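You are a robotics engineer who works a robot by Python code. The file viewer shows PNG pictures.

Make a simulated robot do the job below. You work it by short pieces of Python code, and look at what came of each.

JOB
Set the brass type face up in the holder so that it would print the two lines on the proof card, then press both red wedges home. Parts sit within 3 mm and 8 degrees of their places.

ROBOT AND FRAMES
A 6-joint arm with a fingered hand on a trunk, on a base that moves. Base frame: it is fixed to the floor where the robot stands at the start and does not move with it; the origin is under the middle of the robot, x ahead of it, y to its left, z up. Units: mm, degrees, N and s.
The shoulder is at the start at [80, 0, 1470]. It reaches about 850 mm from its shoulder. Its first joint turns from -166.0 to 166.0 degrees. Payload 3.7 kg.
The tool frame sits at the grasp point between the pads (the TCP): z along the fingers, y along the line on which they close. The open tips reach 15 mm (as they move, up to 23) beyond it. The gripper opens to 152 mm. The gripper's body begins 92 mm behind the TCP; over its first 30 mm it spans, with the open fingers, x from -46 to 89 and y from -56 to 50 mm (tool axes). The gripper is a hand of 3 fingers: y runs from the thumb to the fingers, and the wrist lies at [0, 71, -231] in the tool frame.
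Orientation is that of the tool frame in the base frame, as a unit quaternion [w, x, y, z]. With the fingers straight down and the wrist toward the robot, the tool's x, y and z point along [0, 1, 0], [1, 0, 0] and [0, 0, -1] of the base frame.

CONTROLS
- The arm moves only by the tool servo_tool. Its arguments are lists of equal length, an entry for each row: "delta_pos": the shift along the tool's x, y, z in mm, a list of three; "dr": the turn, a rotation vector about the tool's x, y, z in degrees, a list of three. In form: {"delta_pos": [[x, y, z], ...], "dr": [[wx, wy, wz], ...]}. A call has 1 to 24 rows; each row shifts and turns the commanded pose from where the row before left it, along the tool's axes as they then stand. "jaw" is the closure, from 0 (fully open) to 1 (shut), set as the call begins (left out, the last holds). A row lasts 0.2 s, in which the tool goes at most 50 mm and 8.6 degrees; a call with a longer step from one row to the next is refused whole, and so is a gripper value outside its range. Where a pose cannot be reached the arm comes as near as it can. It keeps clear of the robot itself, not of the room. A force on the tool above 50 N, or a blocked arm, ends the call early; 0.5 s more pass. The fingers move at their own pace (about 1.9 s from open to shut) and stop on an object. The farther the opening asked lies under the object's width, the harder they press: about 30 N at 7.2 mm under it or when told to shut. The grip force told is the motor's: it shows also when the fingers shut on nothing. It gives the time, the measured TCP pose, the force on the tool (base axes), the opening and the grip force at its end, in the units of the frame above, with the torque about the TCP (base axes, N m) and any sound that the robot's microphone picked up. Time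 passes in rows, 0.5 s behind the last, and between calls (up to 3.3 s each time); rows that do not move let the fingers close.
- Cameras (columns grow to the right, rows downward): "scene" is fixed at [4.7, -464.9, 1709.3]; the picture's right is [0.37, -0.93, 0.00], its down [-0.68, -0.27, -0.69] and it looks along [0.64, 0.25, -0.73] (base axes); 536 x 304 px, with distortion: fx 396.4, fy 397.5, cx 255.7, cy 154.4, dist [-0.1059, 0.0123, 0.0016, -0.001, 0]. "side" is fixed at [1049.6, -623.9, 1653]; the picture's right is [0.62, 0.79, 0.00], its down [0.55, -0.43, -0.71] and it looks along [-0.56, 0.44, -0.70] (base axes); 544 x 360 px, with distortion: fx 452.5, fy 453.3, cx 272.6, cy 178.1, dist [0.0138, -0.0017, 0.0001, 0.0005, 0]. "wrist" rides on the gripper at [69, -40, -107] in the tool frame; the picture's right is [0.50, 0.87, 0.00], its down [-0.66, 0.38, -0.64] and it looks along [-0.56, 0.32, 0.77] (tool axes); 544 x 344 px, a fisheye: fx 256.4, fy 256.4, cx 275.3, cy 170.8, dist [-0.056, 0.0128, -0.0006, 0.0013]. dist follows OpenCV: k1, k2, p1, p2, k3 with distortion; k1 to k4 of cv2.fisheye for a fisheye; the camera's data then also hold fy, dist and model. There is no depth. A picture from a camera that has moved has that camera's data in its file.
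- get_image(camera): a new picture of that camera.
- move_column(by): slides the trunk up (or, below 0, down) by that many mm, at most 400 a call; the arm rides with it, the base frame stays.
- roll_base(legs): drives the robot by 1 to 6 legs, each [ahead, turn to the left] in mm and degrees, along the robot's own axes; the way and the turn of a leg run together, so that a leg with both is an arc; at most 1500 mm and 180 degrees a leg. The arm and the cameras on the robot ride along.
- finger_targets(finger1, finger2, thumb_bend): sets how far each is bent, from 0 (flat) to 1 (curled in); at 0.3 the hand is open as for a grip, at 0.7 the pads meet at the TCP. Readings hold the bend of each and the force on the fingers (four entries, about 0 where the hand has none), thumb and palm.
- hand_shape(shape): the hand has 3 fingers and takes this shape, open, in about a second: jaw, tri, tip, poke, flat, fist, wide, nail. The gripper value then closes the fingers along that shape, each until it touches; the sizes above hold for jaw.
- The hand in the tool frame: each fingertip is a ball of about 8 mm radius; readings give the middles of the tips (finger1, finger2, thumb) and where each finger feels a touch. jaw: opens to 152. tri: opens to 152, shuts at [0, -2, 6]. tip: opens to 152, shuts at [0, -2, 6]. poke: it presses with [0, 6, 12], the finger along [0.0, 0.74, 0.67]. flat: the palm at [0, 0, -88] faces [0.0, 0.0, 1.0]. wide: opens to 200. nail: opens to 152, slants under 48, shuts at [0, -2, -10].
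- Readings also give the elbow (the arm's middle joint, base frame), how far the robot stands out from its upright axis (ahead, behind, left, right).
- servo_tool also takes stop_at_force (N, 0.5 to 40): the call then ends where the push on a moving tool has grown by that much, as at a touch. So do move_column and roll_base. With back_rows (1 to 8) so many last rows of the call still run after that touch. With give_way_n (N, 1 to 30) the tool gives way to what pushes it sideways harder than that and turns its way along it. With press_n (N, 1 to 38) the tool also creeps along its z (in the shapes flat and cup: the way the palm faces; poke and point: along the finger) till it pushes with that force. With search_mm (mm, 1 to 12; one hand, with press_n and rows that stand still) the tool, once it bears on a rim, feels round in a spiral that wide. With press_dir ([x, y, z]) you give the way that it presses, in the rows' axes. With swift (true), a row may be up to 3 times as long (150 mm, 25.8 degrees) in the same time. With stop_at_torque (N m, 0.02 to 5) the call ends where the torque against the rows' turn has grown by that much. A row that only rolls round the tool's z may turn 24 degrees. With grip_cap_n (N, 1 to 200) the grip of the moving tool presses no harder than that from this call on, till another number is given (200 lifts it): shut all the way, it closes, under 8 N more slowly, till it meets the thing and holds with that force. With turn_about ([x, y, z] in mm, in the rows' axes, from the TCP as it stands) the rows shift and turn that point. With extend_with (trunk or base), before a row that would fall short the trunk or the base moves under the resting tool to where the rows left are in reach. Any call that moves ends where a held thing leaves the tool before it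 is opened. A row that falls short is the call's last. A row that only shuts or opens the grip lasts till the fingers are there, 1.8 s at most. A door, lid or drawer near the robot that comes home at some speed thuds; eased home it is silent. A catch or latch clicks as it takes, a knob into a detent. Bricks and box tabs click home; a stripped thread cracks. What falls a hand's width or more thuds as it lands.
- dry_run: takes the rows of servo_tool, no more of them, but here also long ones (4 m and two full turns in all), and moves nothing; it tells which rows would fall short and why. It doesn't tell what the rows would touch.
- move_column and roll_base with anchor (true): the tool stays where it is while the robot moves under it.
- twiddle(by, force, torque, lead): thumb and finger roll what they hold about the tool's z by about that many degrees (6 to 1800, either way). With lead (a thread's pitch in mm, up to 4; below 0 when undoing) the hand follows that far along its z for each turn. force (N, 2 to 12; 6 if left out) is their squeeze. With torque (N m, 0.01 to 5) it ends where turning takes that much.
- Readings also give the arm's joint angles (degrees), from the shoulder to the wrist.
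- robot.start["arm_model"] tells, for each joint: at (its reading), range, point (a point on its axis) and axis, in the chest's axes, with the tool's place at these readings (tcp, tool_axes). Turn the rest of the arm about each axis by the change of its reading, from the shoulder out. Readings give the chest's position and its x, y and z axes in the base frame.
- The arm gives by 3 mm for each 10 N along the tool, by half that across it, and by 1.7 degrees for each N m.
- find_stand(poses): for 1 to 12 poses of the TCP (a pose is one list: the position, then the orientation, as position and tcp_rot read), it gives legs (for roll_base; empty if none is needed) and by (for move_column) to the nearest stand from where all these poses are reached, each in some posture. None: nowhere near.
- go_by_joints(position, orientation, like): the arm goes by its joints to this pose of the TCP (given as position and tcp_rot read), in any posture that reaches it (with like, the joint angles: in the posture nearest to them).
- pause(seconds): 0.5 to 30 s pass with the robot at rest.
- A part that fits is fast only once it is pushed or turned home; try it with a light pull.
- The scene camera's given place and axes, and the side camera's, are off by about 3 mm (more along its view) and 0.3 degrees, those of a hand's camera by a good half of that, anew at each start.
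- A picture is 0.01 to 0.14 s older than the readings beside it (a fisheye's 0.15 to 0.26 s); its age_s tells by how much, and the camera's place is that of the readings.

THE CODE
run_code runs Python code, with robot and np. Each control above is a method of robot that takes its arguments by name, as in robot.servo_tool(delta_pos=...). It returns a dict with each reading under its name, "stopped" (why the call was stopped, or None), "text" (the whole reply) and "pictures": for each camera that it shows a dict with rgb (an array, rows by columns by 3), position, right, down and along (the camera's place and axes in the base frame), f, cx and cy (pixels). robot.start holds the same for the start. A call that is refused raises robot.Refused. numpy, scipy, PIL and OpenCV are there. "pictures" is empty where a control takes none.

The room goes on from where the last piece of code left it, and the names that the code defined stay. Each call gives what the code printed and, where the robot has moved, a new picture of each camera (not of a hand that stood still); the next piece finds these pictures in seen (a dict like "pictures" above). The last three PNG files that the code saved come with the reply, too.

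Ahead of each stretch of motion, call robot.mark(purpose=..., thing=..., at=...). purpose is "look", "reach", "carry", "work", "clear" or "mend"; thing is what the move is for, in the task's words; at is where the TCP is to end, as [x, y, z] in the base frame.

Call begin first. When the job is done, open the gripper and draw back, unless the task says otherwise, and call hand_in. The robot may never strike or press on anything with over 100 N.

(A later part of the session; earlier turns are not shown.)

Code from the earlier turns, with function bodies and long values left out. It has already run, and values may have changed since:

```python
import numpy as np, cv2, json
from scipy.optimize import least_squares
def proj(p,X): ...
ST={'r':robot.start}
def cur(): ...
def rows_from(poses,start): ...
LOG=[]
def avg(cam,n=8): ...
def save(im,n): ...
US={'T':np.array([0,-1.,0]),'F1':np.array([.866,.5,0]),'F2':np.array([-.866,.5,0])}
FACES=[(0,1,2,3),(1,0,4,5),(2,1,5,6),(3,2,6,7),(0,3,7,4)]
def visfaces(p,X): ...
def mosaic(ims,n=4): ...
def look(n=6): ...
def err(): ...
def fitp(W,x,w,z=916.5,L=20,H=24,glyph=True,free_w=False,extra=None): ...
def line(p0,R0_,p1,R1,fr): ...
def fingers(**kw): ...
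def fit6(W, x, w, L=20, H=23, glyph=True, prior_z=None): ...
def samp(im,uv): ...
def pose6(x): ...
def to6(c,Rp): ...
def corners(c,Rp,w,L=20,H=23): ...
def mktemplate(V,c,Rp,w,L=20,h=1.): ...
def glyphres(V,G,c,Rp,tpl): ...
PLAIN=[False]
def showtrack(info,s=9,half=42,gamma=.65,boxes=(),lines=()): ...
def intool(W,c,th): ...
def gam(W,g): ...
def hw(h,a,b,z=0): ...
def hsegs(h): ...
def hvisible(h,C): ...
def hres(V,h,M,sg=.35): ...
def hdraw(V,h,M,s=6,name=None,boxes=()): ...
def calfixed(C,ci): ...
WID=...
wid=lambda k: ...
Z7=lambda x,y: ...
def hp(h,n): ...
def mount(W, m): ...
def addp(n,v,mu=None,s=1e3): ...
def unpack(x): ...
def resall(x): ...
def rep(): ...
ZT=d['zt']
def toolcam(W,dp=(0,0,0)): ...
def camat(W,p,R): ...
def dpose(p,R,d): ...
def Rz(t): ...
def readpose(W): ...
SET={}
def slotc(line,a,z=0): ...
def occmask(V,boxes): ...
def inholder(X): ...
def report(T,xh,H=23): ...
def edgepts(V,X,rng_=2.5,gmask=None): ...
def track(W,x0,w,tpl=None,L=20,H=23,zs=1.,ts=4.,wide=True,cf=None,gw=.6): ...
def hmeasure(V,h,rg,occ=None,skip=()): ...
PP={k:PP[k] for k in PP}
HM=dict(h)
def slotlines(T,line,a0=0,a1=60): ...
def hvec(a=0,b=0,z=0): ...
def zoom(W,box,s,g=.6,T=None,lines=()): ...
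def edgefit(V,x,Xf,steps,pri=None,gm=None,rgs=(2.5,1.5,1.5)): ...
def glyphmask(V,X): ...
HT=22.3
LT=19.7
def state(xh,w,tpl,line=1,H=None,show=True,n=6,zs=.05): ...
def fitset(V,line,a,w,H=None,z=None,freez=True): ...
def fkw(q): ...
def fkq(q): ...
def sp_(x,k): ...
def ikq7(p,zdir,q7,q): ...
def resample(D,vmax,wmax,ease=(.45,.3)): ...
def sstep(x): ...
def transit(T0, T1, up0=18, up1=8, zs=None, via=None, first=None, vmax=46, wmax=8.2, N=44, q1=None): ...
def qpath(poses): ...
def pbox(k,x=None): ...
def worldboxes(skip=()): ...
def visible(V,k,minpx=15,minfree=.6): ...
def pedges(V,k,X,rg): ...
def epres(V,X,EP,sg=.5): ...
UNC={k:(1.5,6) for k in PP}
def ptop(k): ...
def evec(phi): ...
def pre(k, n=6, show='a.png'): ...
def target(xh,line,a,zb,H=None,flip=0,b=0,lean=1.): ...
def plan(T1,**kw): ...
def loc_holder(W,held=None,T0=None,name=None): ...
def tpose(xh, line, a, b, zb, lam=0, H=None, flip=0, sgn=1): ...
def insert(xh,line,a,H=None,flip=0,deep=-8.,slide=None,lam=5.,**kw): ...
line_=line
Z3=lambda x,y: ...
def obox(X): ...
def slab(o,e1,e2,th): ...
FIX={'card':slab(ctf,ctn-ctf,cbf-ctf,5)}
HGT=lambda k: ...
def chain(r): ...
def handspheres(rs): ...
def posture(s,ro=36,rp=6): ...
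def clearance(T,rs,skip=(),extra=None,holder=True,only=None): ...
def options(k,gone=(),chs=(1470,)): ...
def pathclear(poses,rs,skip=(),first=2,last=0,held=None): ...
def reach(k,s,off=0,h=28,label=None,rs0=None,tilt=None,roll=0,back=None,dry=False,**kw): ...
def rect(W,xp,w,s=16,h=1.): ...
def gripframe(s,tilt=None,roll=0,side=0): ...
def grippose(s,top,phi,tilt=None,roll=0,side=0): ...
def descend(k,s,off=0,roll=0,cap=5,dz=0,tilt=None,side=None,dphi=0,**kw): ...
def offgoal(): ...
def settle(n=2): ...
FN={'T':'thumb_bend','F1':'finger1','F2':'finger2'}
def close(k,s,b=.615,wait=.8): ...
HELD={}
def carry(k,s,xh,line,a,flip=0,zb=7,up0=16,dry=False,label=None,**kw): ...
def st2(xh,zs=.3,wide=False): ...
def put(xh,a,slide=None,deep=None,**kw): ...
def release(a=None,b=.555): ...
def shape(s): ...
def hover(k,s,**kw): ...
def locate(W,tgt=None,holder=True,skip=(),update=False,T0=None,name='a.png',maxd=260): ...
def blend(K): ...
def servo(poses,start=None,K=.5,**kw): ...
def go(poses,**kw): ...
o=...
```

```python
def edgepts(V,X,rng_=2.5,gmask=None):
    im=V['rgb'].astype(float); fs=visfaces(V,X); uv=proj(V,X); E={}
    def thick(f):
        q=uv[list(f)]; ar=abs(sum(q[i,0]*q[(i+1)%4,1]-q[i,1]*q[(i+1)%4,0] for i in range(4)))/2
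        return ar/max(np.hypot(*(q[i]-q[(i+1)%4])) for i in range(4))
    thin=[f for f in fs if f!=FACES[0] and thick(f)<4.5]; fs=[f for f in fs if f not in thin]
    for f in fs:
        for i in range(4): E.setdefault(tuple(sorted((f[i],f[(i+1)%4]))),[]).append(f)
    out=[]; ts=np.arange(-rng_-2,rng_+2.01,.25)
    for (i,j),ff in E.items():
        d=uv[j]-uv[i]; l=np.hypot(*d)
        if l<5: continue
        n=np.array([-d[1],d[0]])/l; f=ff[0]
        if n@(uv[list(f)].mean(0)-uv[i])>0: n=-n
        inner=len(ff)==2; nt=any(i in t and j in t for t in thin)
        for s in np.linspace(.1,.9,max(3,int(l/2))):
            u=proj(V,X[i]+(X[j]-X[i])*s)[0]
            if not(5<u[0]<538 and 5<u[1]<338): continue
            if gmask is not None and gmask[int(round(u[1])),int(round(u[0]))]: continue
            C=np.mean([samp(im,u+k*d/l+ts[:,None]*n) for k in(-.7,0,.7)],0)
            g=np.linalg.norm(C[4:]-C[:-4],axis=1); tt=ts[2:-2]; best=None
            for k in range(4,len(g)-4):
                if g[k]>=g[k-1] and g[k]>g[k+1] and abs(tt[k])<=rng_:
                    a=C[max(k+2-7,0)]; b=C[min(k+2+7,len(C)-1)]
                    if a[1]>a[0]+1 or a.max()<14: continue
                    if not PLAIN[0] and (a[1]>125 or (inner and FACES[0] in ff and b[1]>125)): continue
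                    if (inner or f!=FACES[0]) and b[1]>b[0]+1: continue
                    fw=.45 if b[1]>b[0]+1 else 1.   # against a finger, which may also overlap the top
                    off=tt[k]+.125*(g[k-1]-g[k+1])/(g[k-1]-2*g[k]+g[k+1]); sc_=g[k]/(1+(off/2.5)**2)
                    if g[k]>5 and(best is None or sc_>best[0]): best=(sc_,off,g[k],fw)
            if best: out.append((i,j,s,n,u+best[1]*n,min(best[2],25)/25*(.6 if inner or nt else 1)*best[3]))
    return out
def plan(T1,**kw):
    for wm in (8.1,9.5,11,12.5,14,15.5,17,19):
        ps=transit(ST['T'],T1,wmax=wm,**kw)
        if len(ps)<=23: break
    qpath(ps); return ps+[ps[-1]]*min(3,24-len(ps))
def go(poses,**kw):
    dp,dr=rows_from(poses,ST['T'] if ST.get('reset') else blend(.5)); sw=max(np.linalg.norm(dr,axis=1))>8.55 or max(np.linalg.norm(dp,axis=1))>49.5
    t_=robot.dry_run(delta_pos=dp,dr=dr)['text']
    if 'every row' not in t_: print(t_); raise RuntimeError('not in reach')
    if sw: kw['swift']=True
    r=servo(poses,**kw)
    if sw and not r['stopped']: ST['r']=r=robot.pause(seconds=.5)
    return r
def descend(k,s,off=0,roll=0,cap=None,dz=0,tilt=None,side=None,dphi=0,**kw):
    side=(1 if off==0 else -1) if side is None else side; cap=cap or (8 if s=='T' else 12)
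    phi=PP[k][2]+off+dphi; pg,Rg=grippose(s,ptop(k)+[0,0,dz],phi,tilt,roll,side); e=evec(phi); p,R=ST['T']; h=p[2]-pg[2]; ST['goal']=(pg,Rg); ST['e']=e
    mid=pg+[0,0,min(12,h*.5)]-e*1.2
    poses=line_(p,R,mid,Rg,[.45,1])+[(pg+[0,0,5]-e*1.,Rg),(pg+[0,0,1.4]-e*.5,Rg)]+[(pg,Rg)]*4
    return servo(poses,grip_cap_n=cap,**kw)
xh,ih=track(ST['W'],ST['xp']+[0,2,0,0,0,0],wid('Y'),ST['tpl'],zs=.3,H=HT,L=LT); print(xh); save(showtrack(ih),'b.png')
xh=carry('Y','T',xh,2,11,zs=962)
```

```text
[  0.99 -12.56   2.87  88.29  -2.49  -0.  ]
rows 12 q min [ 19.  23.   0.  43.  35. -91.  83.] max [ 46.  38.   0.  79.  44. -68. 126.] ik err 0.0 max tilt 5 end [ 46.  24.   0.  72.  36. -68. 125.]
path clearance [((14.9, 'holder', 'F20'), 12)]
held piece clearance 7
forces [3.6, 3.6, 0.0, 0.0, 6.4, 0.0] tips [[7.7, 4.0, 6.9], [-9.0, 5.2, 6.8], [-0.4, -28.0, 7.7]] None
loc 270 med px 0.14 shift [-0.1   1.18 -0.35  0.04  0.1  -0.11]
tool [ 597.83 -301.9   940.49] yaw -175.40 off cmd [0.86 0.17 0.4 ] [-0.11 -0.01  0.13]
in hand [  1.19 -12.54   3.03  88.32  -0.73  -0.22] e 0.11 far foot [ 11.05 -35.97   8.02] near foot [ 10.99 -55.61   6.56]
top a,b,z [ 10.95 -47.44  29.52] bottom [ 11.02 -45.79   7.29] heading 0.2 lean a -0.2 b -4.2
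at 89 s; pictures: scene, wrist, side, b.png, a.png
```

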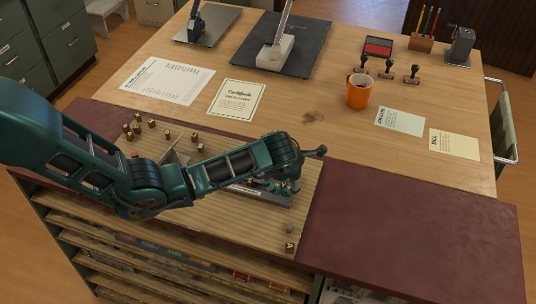

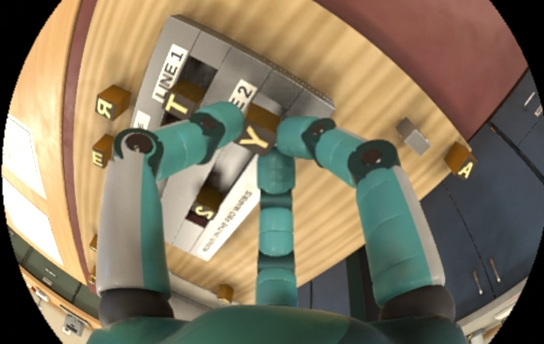

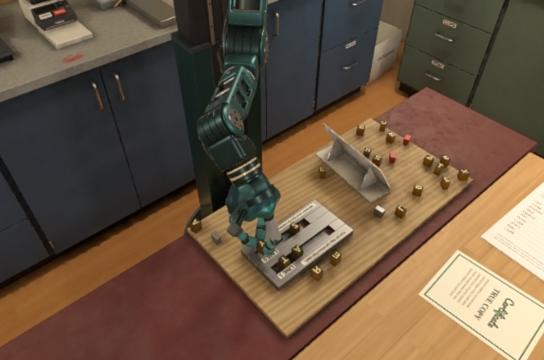

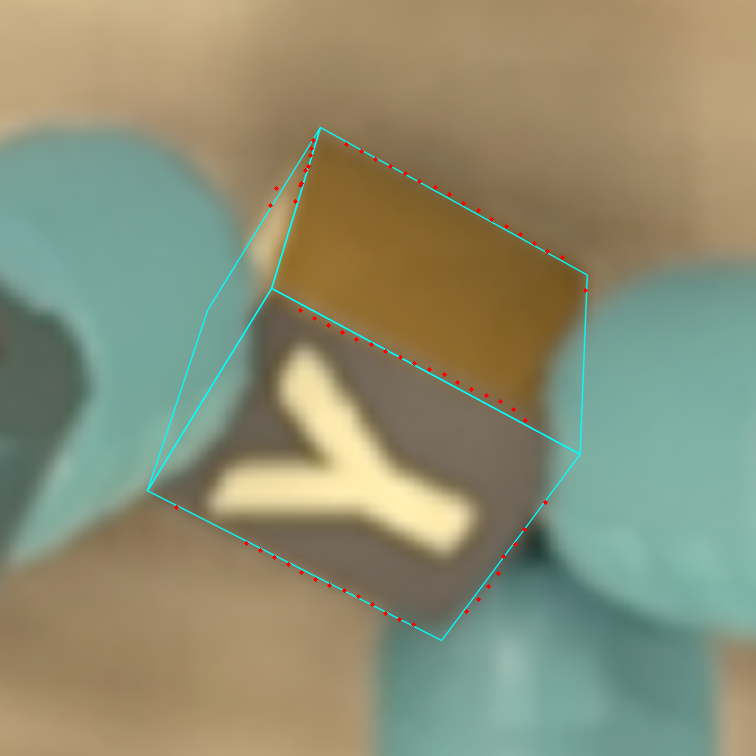

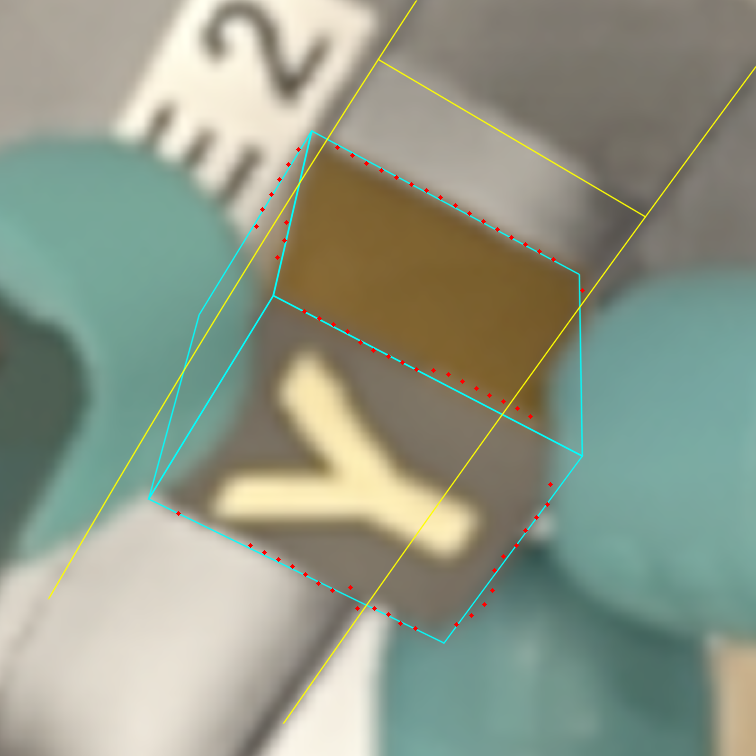

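```python
def putclear(xh,a,deep=-8):
    k=HELD['k']; T=tpose(xh,HELD['line'],a,0,deep,0,HGT(k),HELD['flip']); print('clear at',a,'shut',clearance(T,posture(HELD['s'],28),holder=False)[:2],'open',clearance(T,posture(HELD['s'],37),holder=False)[:2])
def insert(xh,line,a,H=None,flip=0,deep=-8.,slide=None,lam=5.,**kw):
    path=[(1.3,2.6,lam),(1.3,.9,lam),(1.2,-.8,lam),(.1,-1.2,lam),(-1.0,-1.6,lam),(-.9,-3.2,lam*.6),(-.5,max(-5.6,deep+1.5),lam*.25),(-.15,deep+.5,0)]
    ps=[tpose(xh,line,a,b,z,l,H,flip) for b,z,l in path]
    p,R=ST['T']; ps=line_(p,R,*ps[0],[.55])+ps
    if slide is not None:
        D=slide-a; n=max(1,int(np.ceil(abs(D)/5))); fr=np.linspace(0,1,n+1)[1:]
        if n>12: fr=np.linspace(0,1,13)[1:]
        ps+=[tpose(xh,line,a+D*f,0,deep,0,H,flip) for f in fr]
    else: ps.append(tpose(xh,line,a,0,deep,0,H,flip))
    return servo((ps+[ps[-1]]*2)[:24],**kw)
putclear(xh,11)
xh=put(xh,11,slide=7.6)
```

```text
clear at 11 shut [(9.5, 'Ta', 'T0'), (35.5, 'Aa', 'T0')] open [(3.8, 'Ta', 'T0'), (33.5, 'Aa', 'T0')]
deep -7.8
F [1.3, 1.2, -0.2] [3.7, 3.8, 0.0, 0.0, 6.8, 0.1] None
loc 275 med px 0.12 shift [-0.48  0.48  1.02 -0.01  0.11  0.  ]
tool [ 597.81 -303.87  926.97] yaw -175.50 off cmd [0.14 1.35 0.58] [ 0.15 -0.15  0.07]
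in hand [  0.58 -12.35   3.98  87.18   1.15  -2.87] e 0.15 far foot [ 10.49 -37.31  -7.79] near foot [ 10.86 -57.    -8.45]
top a,b,z [  9.57 -47.91  14.14] bottom [ 10.68 -47.15  -8.12] heading -1.1 lean a -2.9 b -2.0
at 92 s; pictures: scene, wrist, side, a.png
```

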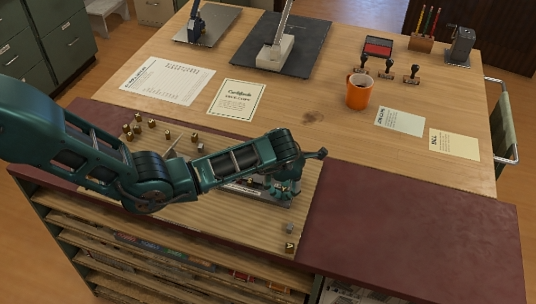

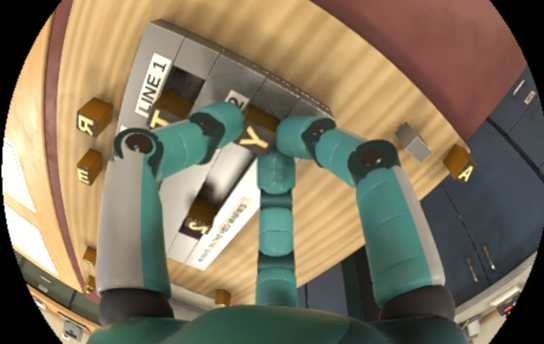

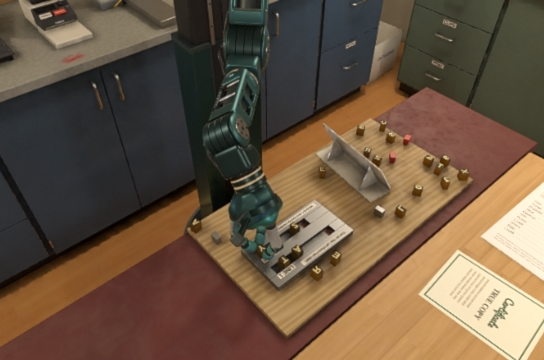

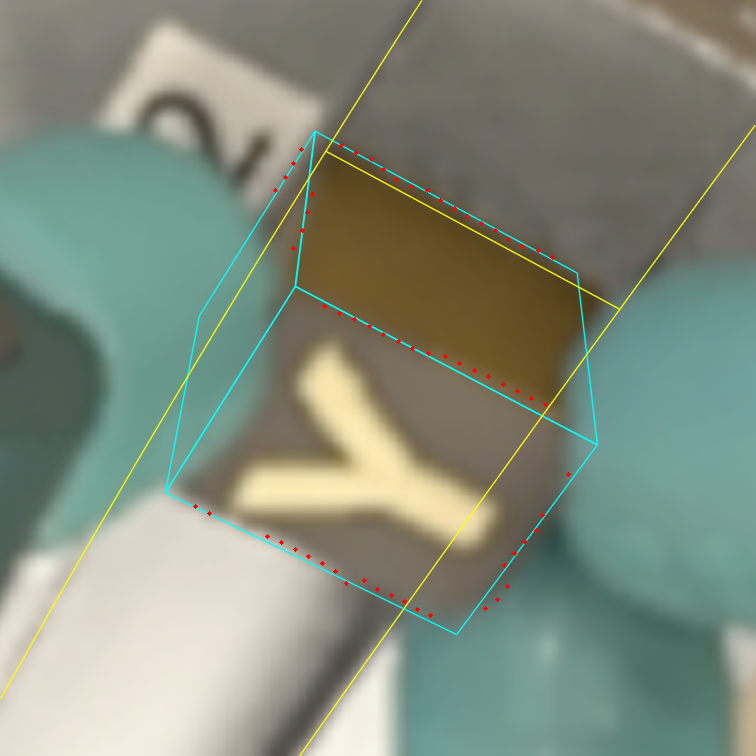

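```python
_ep=edgepts; TOPONLY=[False]
def edgepts(V,X,rng_=2.5,gmask=None):
    return [e for e in _ep(V,X,rng_,gmask) if not(TOPONLY[0] and (e[0]>=4 or (e[1]>=4 and e[2]>.45)))]
def put(xh,a,slide=None,deep=None,**kw):
    k=HELD['k']; H=HGT(k); c,Rp=pose6(xh)
    if deep is None:
        low=max(-(np.array(t)-c)@Rp[:,2] for t in ST['r']['fingertips'])+8.8; deep=max(-(H-low-1.2),-9.3)
    print('deep %.1f'%deep); kw.setdefault('stop_at_force',5)
    r=insert(xh,HELD['line'],a,H,HELD['flip'],deep,slide,**kw); print('F',r['force'],r['finger forces'],r['stopped'])
    TOPONLY[0]=True
    try: return st2(xh,zs=.3)
    finally: TOPONLY[0]=False
release(8.8)
ps=reach('Ea','F1',180,rs0=posture('T'),back=ST['back'],zs=962)
hover('Ea','F1')
for roll in (-5,0,5):
    print(roll,clearance(grippose('F1',ptop('Ea'),PP['Ea'][2]+180,roll=roll,side=-1),posture('F1'),('Ea',))[:2])
```

```text
released [0.0, 0.0, 0.0, 0.1, 0.0, 0.0] [[7.4, 4.0, 6.3], [-6.8, 3.9, 6.0], [-0.1, -38.4, 5.7]] [-0.3, -0.1, -1.1] []
rows 8 q min [ 25.  26.   0.  52.  31. -77. 107.] max [ 44.  37.   0.  73.  35. -68. 128.] ik err 0.0 max tilt 4 end [ 25.  37.   0.  52.  35. -72. 107.]
path clearance [((14.3, 'Ea', 'F10'), 8)]
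t 95.2 pos [709.3, -183.0, 942.5] yaw -139.4 z [ 0.01 -0.07 -1.  ] F [0.0, -0.9, 0.0] w 27.4 ff 0.0 stop None
   q [25.4, 37.9, 0.0, 49.7, 35.2, -71.1, 105.8] tips [[7.4, 4.0, 6.3], [-6.8, 3.9, 6.0], [0.0, -36.3, 5.6]] bend [0.7, 0.7, 0.55] [0.0, 0.0, 0.1, 0.0, 0.0, 0.0]
tips [[19.7, 12.0, 6.1], [-6.8, 4.5, 6.4], [-1.1, -9.3, 6.9]]
shift [-1.27  0.14  0.41 -0.04 -0.04 -0.05] holder pts 222
   sp1 [679.32 -32.38   9.15] moved [-0.1  0.2  0.3] n 16 e 0.13
   Ea [ 709.72 -194.45  100.8 ] moved [-0.4 -0.1  0.1] n 61 e 0.11
   Ra [ 711.89 -247.03    5.99] moved [0.2 0.7 3. ] n 77 e 0.11
tool [ 707.13 -182.28  942.56] yaw -139.29 off cmd [-0.35 -1.87 -2.61] [ 0.21 -0.01  0.07]
-5 [(-0.5, 'holder', 'F20'), (10.6, 'Ra', 'F10')]
0 [(0.6, 'holder', 'F20'), (10.7, 'Ra', 'F10')]
5 [(1.3, 'holder', 'F20'), (10.8, 'Ra', 'F10')]
at 97 s; pictures: scene, wrist, side, a.png
```

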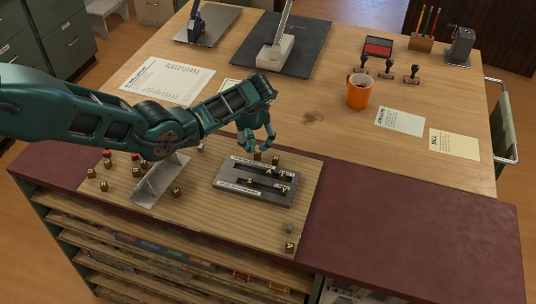

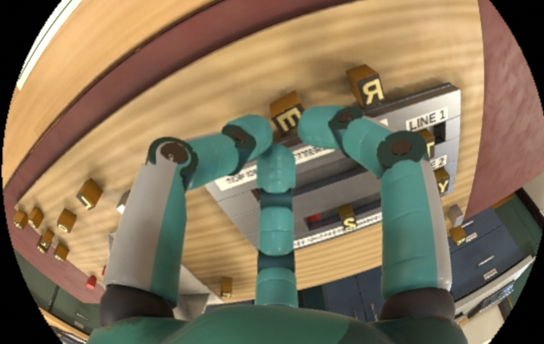

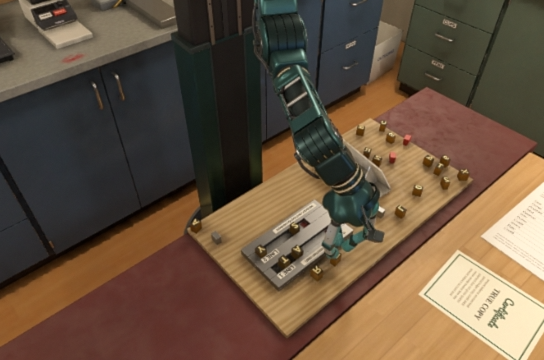

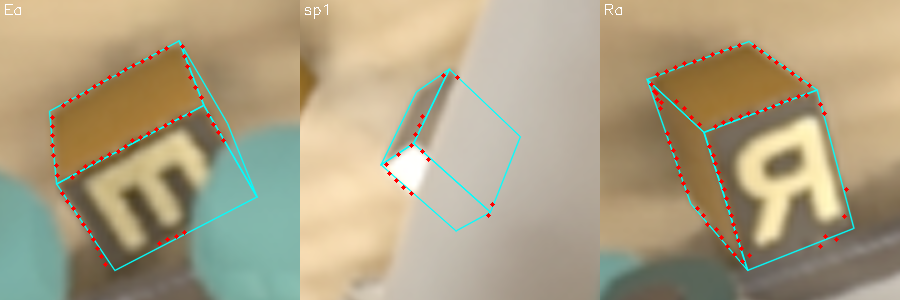

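```python
def waitshape(s,rmin=34):
    for _ in range(6):
        t=ST['r']['fingertips'][{'F1':0,'F2':1,'T':2}[s]]; o=[np.hypot(*u[:2]) for i,u in enumerate(ST['r']['fingertips']) if i!={'F1':0,'F2':1,'T':2}[s]]
        if np.hypot(*t[:2])>rmin and max(o)<11: break
        ST['r']=robot.pause(seconds=.6)
    print('tips',ST['r']['fingertips'])
PP['Ra']=[711.9,-247.3,5.5]; UNC['Ra']=(.5,1.5); WID['R']=15.3
waitshape('F1')
r=descend('Ea','F1',180,roll=3,side=-.5,stop_at_force=4); print(r['force'],r['finger forces'],r['stopped']); xp=pre('Ea'); o=offgoal()
```

```text
tips [[31.0, 17.8, 6.0], [-6.8, 4.5, 6.4], [-1.1, -9.3, 6.9]]
[-0.2, -0.1, -1.0] [0.0, 0.1, 0.0, 0.0, 0.0, 0.1] None
shift [-0.71  1.    0.81 -0.2  -0.05 -0.15] holder pts 280
   Ea [ 709.63 -194.53  100.52] moved [-0.1 -0.1 -0.3] n 79 e 0.10
tool [ 706.04 -179.62  918.  ] yaw -139.34 off cmd [-0.71  1.    0.81] [-0.2  -0.05 -0.15]
in tool [ 13.68   6.66   3.41 150.3    4.7   -2.14] e 0.10 78
hand off its goal: toward single -1.12, across 0.51, up 0.81
at 100 s; pictures: scene, wrist, side, a.png
```

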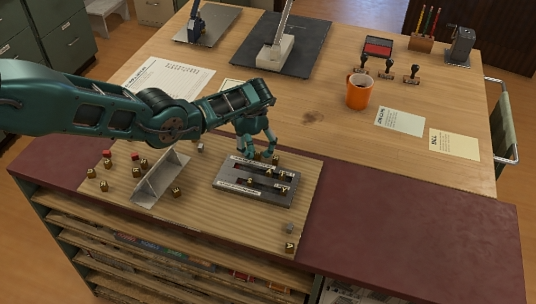

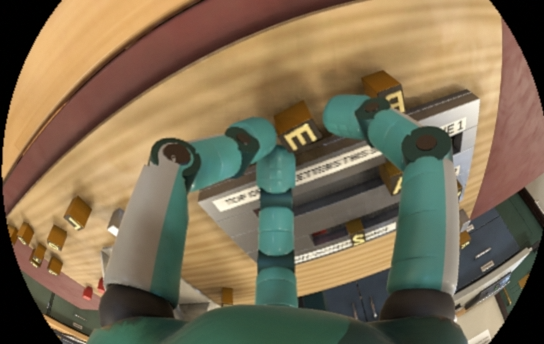

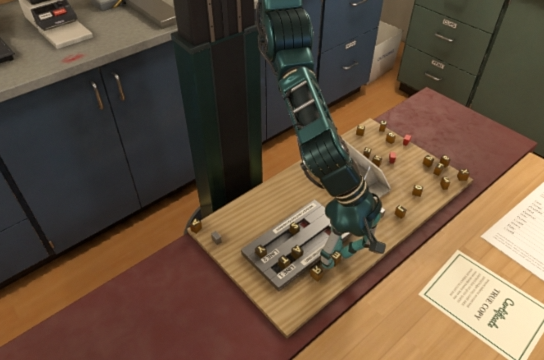

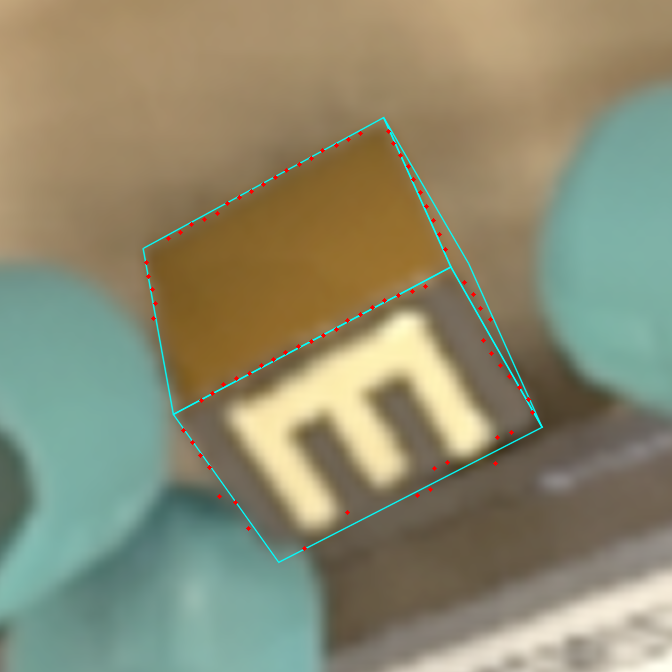

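```python
import inspect
xh=close('Ea','F1',.63,wait=.5)
_=carry('Ea','F1',xh,2,31,flip=0,dry=True)
```

```text
forces [3.2, 1.2, 0.1, 0.0, 2.0, 0.0] tips [[25.7, 14.1, 7.9], [-8.9, 4.3, 5.7], [-0.5, -9.2, 5.8]] touch [[18.8, 11.0, 7.5], [-1.6, 6.2, 7.2], [4.3, -4.2, 6.4]]
in hand [ 11.73   6.72   3.5  152.15   4.29  -2.44] g 0.05 e 0.08 52
rows 22 q min [  21.   28.    0.   27.  -40. -109. -148.] max [ 31.  53.   0.  71.  36. -64. 104.] ik err 0.0 max tilt 11 end [  31.   28.    0.   68.  -19.  -64. -148.]
path clearance [((7.5, 'Y', 'T0'), 22)]
held piece clearance 8
not moved
at 102 s; pictures: scene, wrist, side, a.png
```

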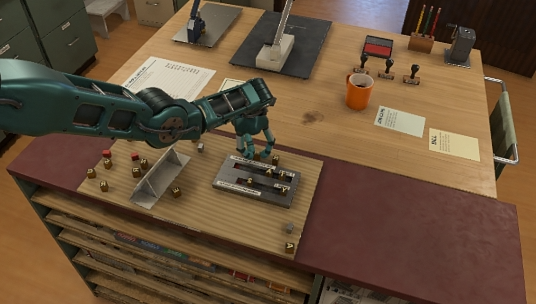

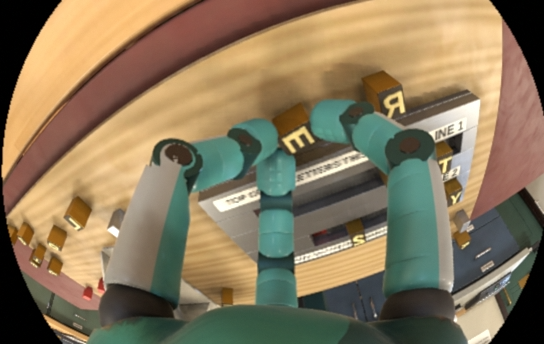

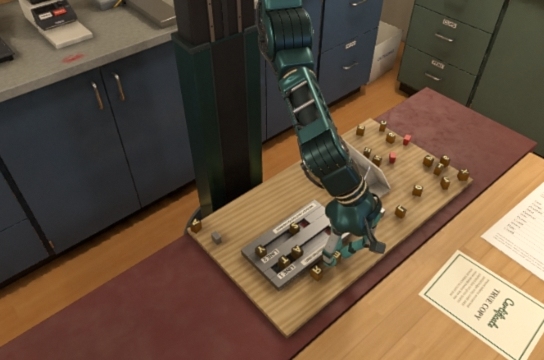

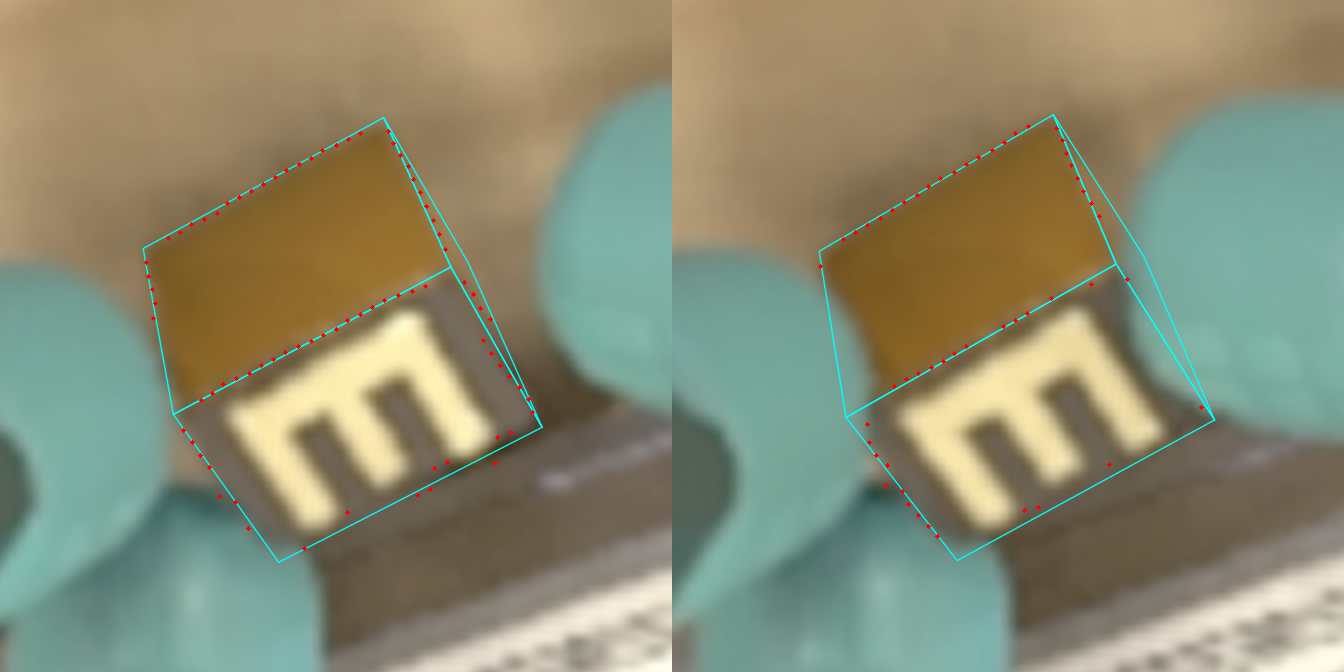

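```python
for zs in (955,965):
    _=carry('Ea','F1',xh,2,31,flip=0,dry=True,zs=zs)
```

```text
rows 22 q min [  20.   28.    0.   26.  -40. -106. -148.] max [ 31.  52.   0.  70.  36. -64. 104.] ik err 0.0 max tilt 12 end [  31.   28.    0.   68.  -19.  -64. -148.]
path clearance [((7.5, 'Y', 'T0'), 22)]
held piece clearance 8
not moved
rows 22 q min [  21.   28.    0.   27.  -40. -108. -148.] max [ 31.  53.   0.  70.  36. -64. 104.] ik err 0.0 max tilt 12 end [  31.   28.    0.   68.  -19.  -64. -148.]
path clearance [((7.5, 'Y', 'T0'), 22)]
held piece clearance 8
not moved
at 102 s; pictures: none, as the robot has not moved
```

```python
xh=carry('Ea','F1',xh,2,31,flip=0,zs=965)
putclear(xh,31); putclear(xh,23)
```

```text
rows 22 q min [  21.   28.    0.   27.  -40. -108. -148.] max [ 31.  53.   0.  70.  36. -64. 104.] ik err 0.0 max tilt 12 end [  31.   28.    0.   68.  -19.  -64. -148.]
path clearance [((7.5, 'Y', 'T0'), 22)]
held piece clearance 8
forces [3.0, 1.9, 0.1, 0.0, 2.2, 0.1] tips [[25.7, 14.1, 7.9], [-7.7, 3.7, 6.9], [-0.5, -9.2, 5.8]] None
loc 250 med px 0.13 shift [ 0.23  0.92  0.09 -0.11  0.01 -0.03]
tool [ 623.12 -280.89  941.51] yaw 120.58 off cmd [0.69 1.16 0.1 ] [ 0.07  0.19 -0.06]
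in hand [ 11.85   6.49   3.65 153.67   2.89   4.77] e 0.13 far foot [ 31.36 -39.59   6.24] near foot [ 30.82 -59.22   7.87]
top a,b,z [ 31.89 -47.58  29.26] bottom [ 31.09 -49.4    7.05] heading 1.6 lean a 2.1 b 4.7
clear at 31 shut [(0.3, 'Y', 'T0'), (10.0, 'Ta', 'T0')] open [(0.3, 'Y', 'T0'), (10.0, 'Ta', 'T0')]
clear at 23 shut [(-2.2, 'Y', 'T0'), (9.1, 'Ta', 'F20')] open [(-2.2, 'Y', 'T0'), (9.1, 'Ta', 'F20')]
at 108 s; pictures: scene, wrist, side, a.png
```

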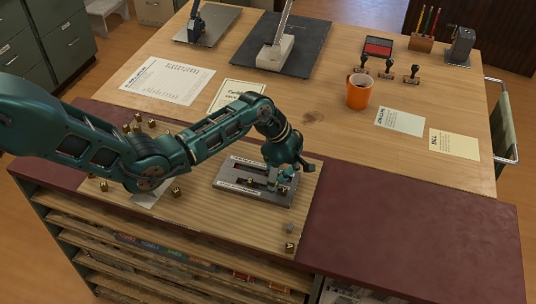

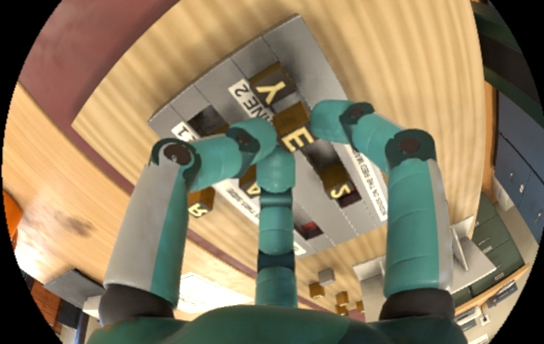

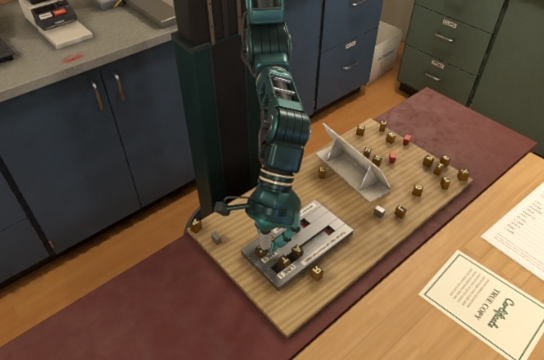

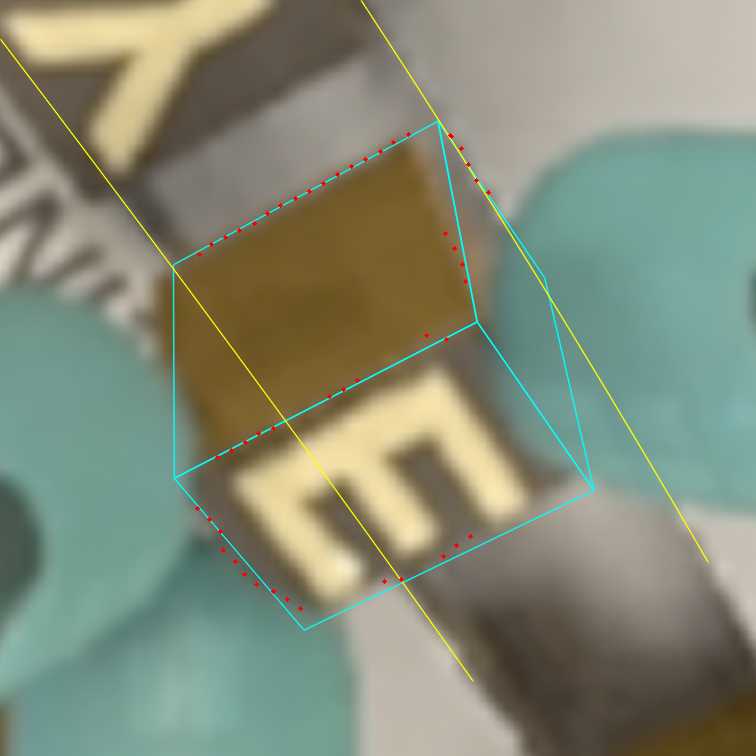

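```python
x0=np.array([11.73,6.72,3.5,152.15,4.29,-2.44])
xh=st2(x0)
```

```text
loc 246 med px 0.12 shift [ 0.23  0.92  0.1  -0.12  0.01 -0.03]
tool [ 623.12 -280.89  941.52] yaw 120.59 off cmd [0.69 1.16 0.11] [ 0.07  0.2  -0.06]
in hand [ 11.88   6.47   3.58 153.62   2.89   4.68] e 0.12 far foot [ 31.32 -39.58   6.33] near foot [ 30.8  -59.21   7.94]
top a,b,z [ 31.85 -47.6   29.35] bottom [ 31.06 -49.39   7.13] heading 1.5 lean a 2.0 b 4.6
at 108 s; pictures: a.png
```

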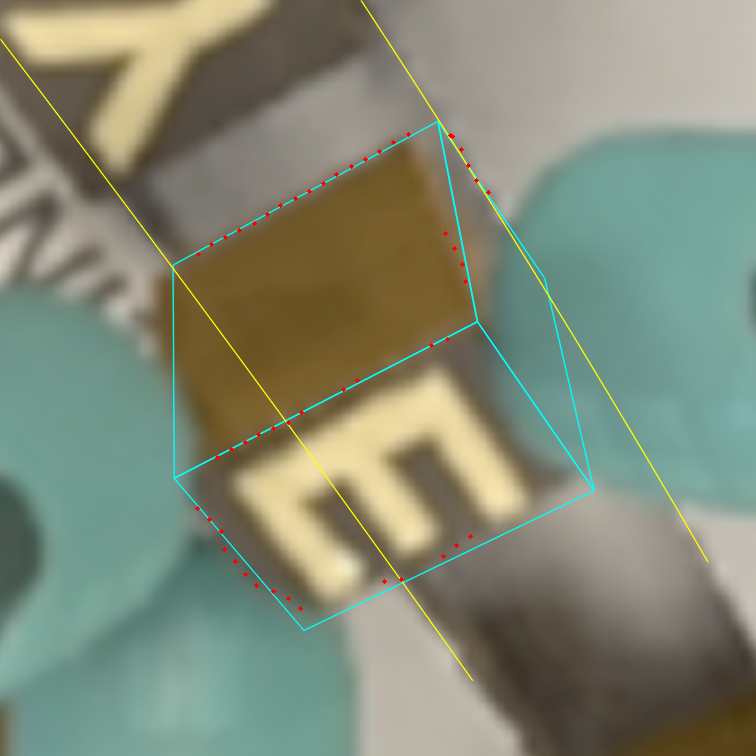

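```python
W=look(8); V=toolcam(W)
i0=dict(V=V,X=corners(*pose6(x0),wid('Ea'),LT,HT),U=np.zeros((0,2)))
save(showtrack(i0),'a.png')
```

```text
at 108 s; pictures: a.png
```

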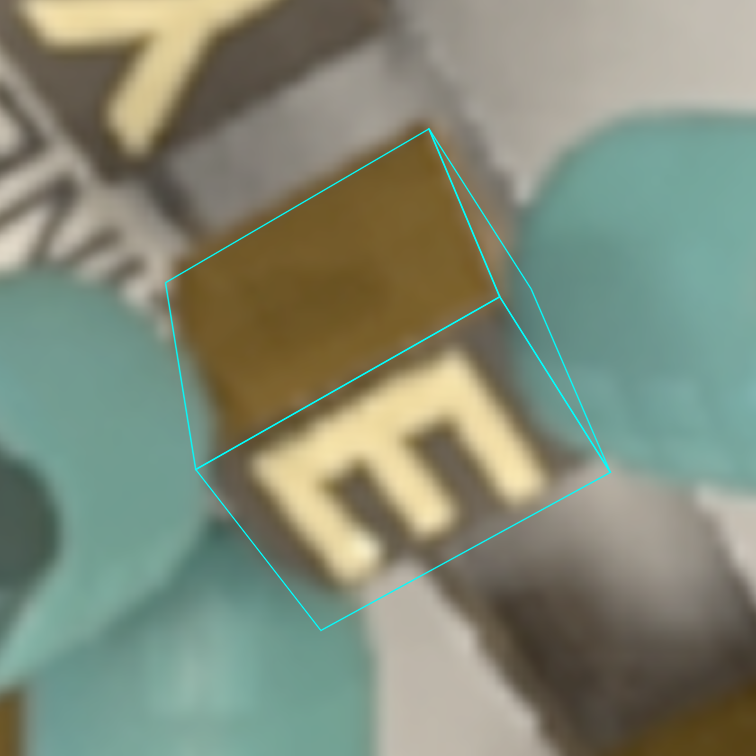

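```python
src=inspect.getsource(_ep).replace('def edgepts(','def _ep(').replace('thick(f)<4.5','thick(f)<THIN[0]')
src=src.replace("                    fw=.45","                    if not PLAIN[0] and not inner and f!=FACES[0] and a[2]>.55*a[0]: continue\n                    fw=.45")
THIN=[6.5]; SRC_ep=src
import linecache
def defsrc(src,name):
    fn='<def %s %d>'%(name,len(linecache.cache)); linecache.cache[fn]=(len(src),None,src.splitlines(True),fn); exec(compile(src,fn,'exec'),globals())
defsrc(src,'_ep')
xh=st2(x0)
```

```text
loc 246 med px 0.12 shift [ 0.23  0.92  0.12 -0.12  0.02 -0.02]
tool [ 623.11 -280.89  941.53] yaw 120.59 off cmd [0.69 1.16 0.12] [ 0.06  0.2  -0.05]
in hand [ 11.67   6.55   3.9  152.63   4.87   0.88] e 0.11 far foot [ 31.35 -37.75   6.69] near foot [ 31.16 -57.45   6.82]
top a,b,z [ 32.03 -47.47  29.04] bottom [ 31.26 -47.6    6.76] heading 0.5 lean a 2.0 b 0.4
at 108 s; pictures: a.png
```

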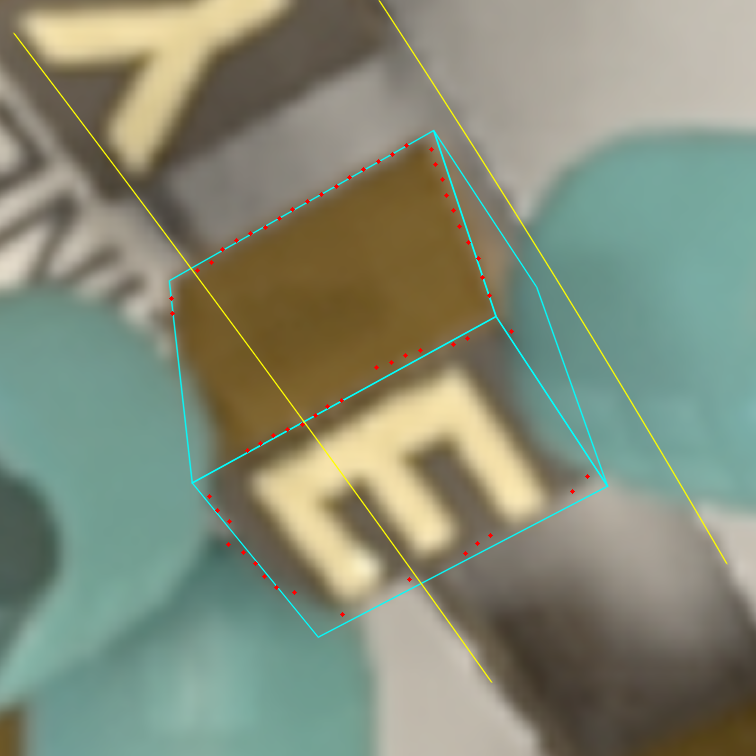

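```python
xh[5]=-.3
xh=put(xh,32,slide=22.6)
```

```text
deep -9.0
F [0.0, 0.0, 0.3] [2.8, 2.5, 0.0, 0.0, 0.1, 0.0] None
loc 235 med px 0.13 shift [ 0.46  0.14  0.54  0.    0.05 -0.13]
tool [ 624.04 -290.74  927.3 ] yaw 120.02 off cmd [ 0.9  -0.21  1.66] [-0.03 -0.03 -0.08]
in hand [ 13.06   3.15   4.   164.41  22.4   -3.35] e 0.92 far foot [ 15.43 -33.09  -5.33] near foot [ 11.14 -52.14  -7.92]
top a,b,z [ 18.73 -46.73  14.61] bottom [ 13.29 -42.61  -6.62] heading 12.7 lean a 14.0 b -10.6
at 111 s; pictures: scene, wrist, side, a.png
```

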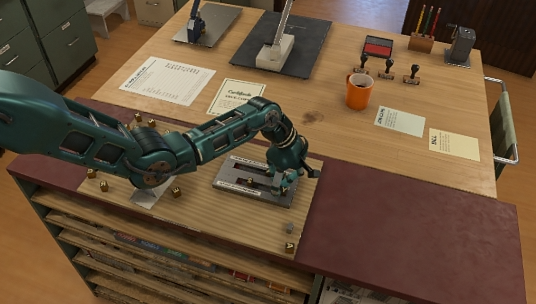

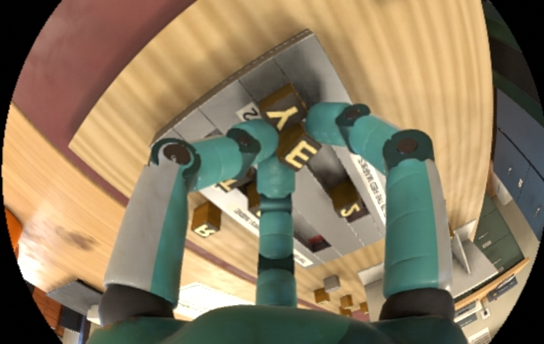

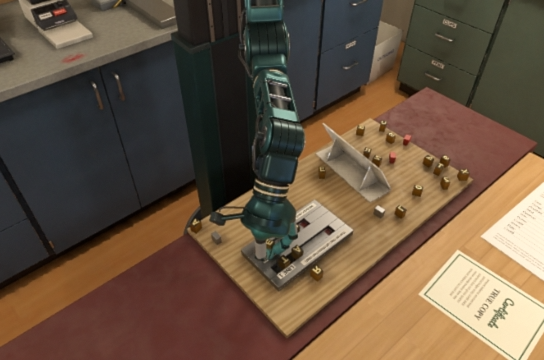

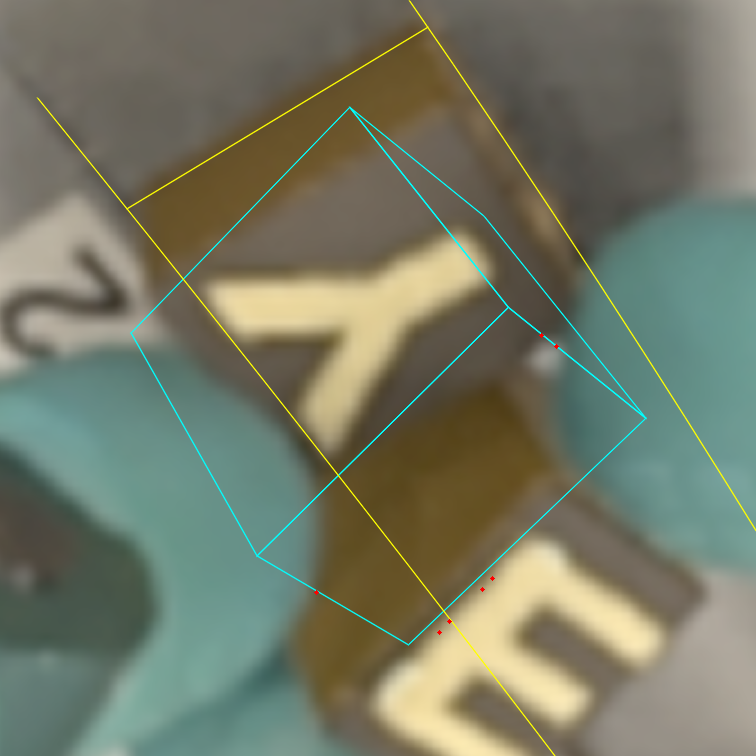

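```python
W=look(10)
print(ST['r']['fingertips'],ST['r'].get('touch'))
im=cv2.resize((255*(W['rgb'][60:240,200:400]/255.)**.7).astype(np.uint8),None,fx=5,fy=5,interpolation=cv2.INTER_CUBIC)
save(im,'a.png')
D=avg('side',8); S=avg('scene',8)
save(np.hstack([cv2.resize(D['rgb'][205:295,230:330].astype(np.uint8),None,fx=7,fy=7,interpolation=cv2.INTER_CUBIC),cv2.resize(S['rgb'][130:220,225:325].astype(np.uint8),None,fx=7,fy=7,interpolation=cv2.INTER_CUBIC)]),'b.png')
for g in ([3,-4,0,10,0,0],[4,-8,-2,10,0,0],[5,-9,-4,15,0,0]):
    x,inf=track(W,x0+np.array(g),wid('Ea'),HELD['tpl'],zs=3,H=HT,L=LT,ts=10)
    print(x,inf['g'],inf['e'])
```

```text
[[23.6, 13.5, 7.6], [-10.1, 6.2, 6.6], [0.0, -8.6, 4.7]] [[17.6, 12.0, 6.5], [-3.2, 6.3, 6.5], None]
[ 12.95   3.7    6.27 141.51  43.87  24.16] 0.05853988935353173 0.3129567193611166
[ 14.34   2.59   3.56 137.91  44.46  23.16] 0.061930232371749466 0.27277868704337144
[ 14.91   1.97   1.79 132.77  45.43  21.89] 0.06500561787003865 0.19174424757913994
at 111 s; pictures: a.png, b.png
```

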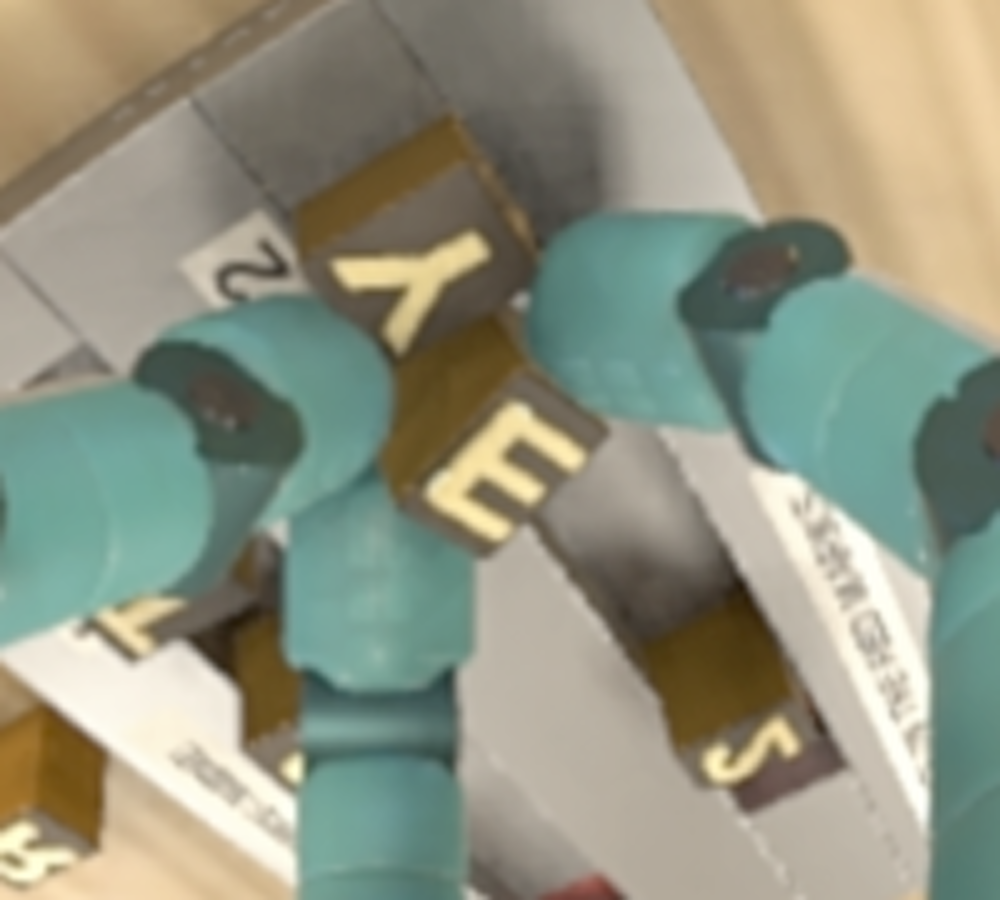

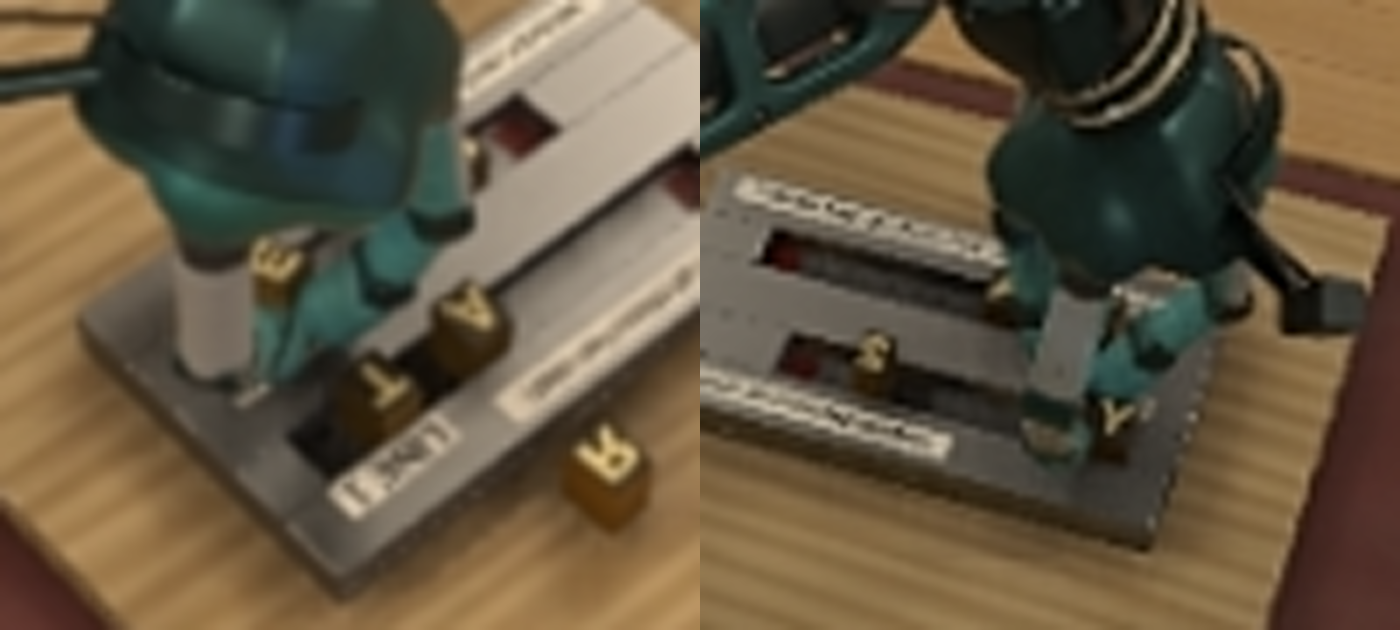

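```python
from scipy.optimize import least_squares
V=toolcam(W); T=ST['T']
def px(u,v): return np.array([200+(u+.5)/5-.5,60+(v+.5)/5-.5])
obs={0:px(403,502),1:px(487,557),2:px(608,432),3:px(530,375)}
X=corners(*pose6(x0),14,LT,HT); print((proj(V,X)-[200,60])*5)
G=V['rgb'].astype(float)@[.5,.5,0]
for perm in ([0,1,2,3],[1,0,3,2]):
    def res(x):
        X=corners(*pose6(x),14,LT,HT); uv=proj(V,X); r=[uv[perm[i]]-obs[i] for i in range(4)]
        out=list(np.concatenate(r))
        for i,p in ((3,px(495,312)),(0,px(385,470))):
            a,b=uv[perm[i]],uv[perm[i]+4]; d=(b-a)/np.linalg.norm(b-a); out.append(np.cross(d,p-a)*2)
        return np.r_[out,glyphres(V,G,*pose6(x),HELD['tpl'])/.6]
    s=least_squares(res,[10,5,-5,165,10,0]); x=s.x; print(perm,x,s.cost)
    if s.cost<30:
        xs=x; Xh=inholder(T[0]+corners(*pose6(x),14,LT,HT)@T[1].T); print(Xh.round(1)); report(T,x,HT)
        save(showtrack(dict(V=V,X=corners(*pose6(x),14,LT,HT),U=np.zeros((0,2))),lines=slotlines(T,2,0,70)),'a.png')
print('tips',inholder(T[0]+np.array(ST['r']['fingertips'])@T[1].T))
```

```text
[[442.98 485.  ]
 [373.49 395.56]
 [542.34 299.63]
 [603.81 397.16]
 [418.86 374.78]
 [356.65 291.76]
 [503.05 206.32]
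 [559.8  295.23]]
[0, 1, 2, 3] [  7.36   8.6   -0.67 149.67  58.15   7.6 ] 491.12840779020206
[1, 0, 3, 2] [  7.65  10.53  -1.58 168.24   7.99  -6.31] 24.560074337221245
[[ 36.4 -38.5  20.9]
 [ 22.9 -34.8  21.3]
 [ 17.7 -53.6  19. ]
 [ 31.2 -57.3  18.6]
 [ 36.4 -35.8  -1.3]
 [ 22.9 -32.1  -0.8]
 [ 17.6 -50.9  -3.1]
 [ 31.1 -54.6  -3.6]]
top a,b,z [ 27.03 -46.06  19.96] bottom [ 27.02 -43.36  -2.18] heading 15.5 lean a 0.0 b -6.9
tips [[ 22.98 -61.96  11.1 ]
 [ 31.97 -28.65  11.41]
 [ 14.09 -30.75  12.09]]
at 111 s; pictures: a.png
```

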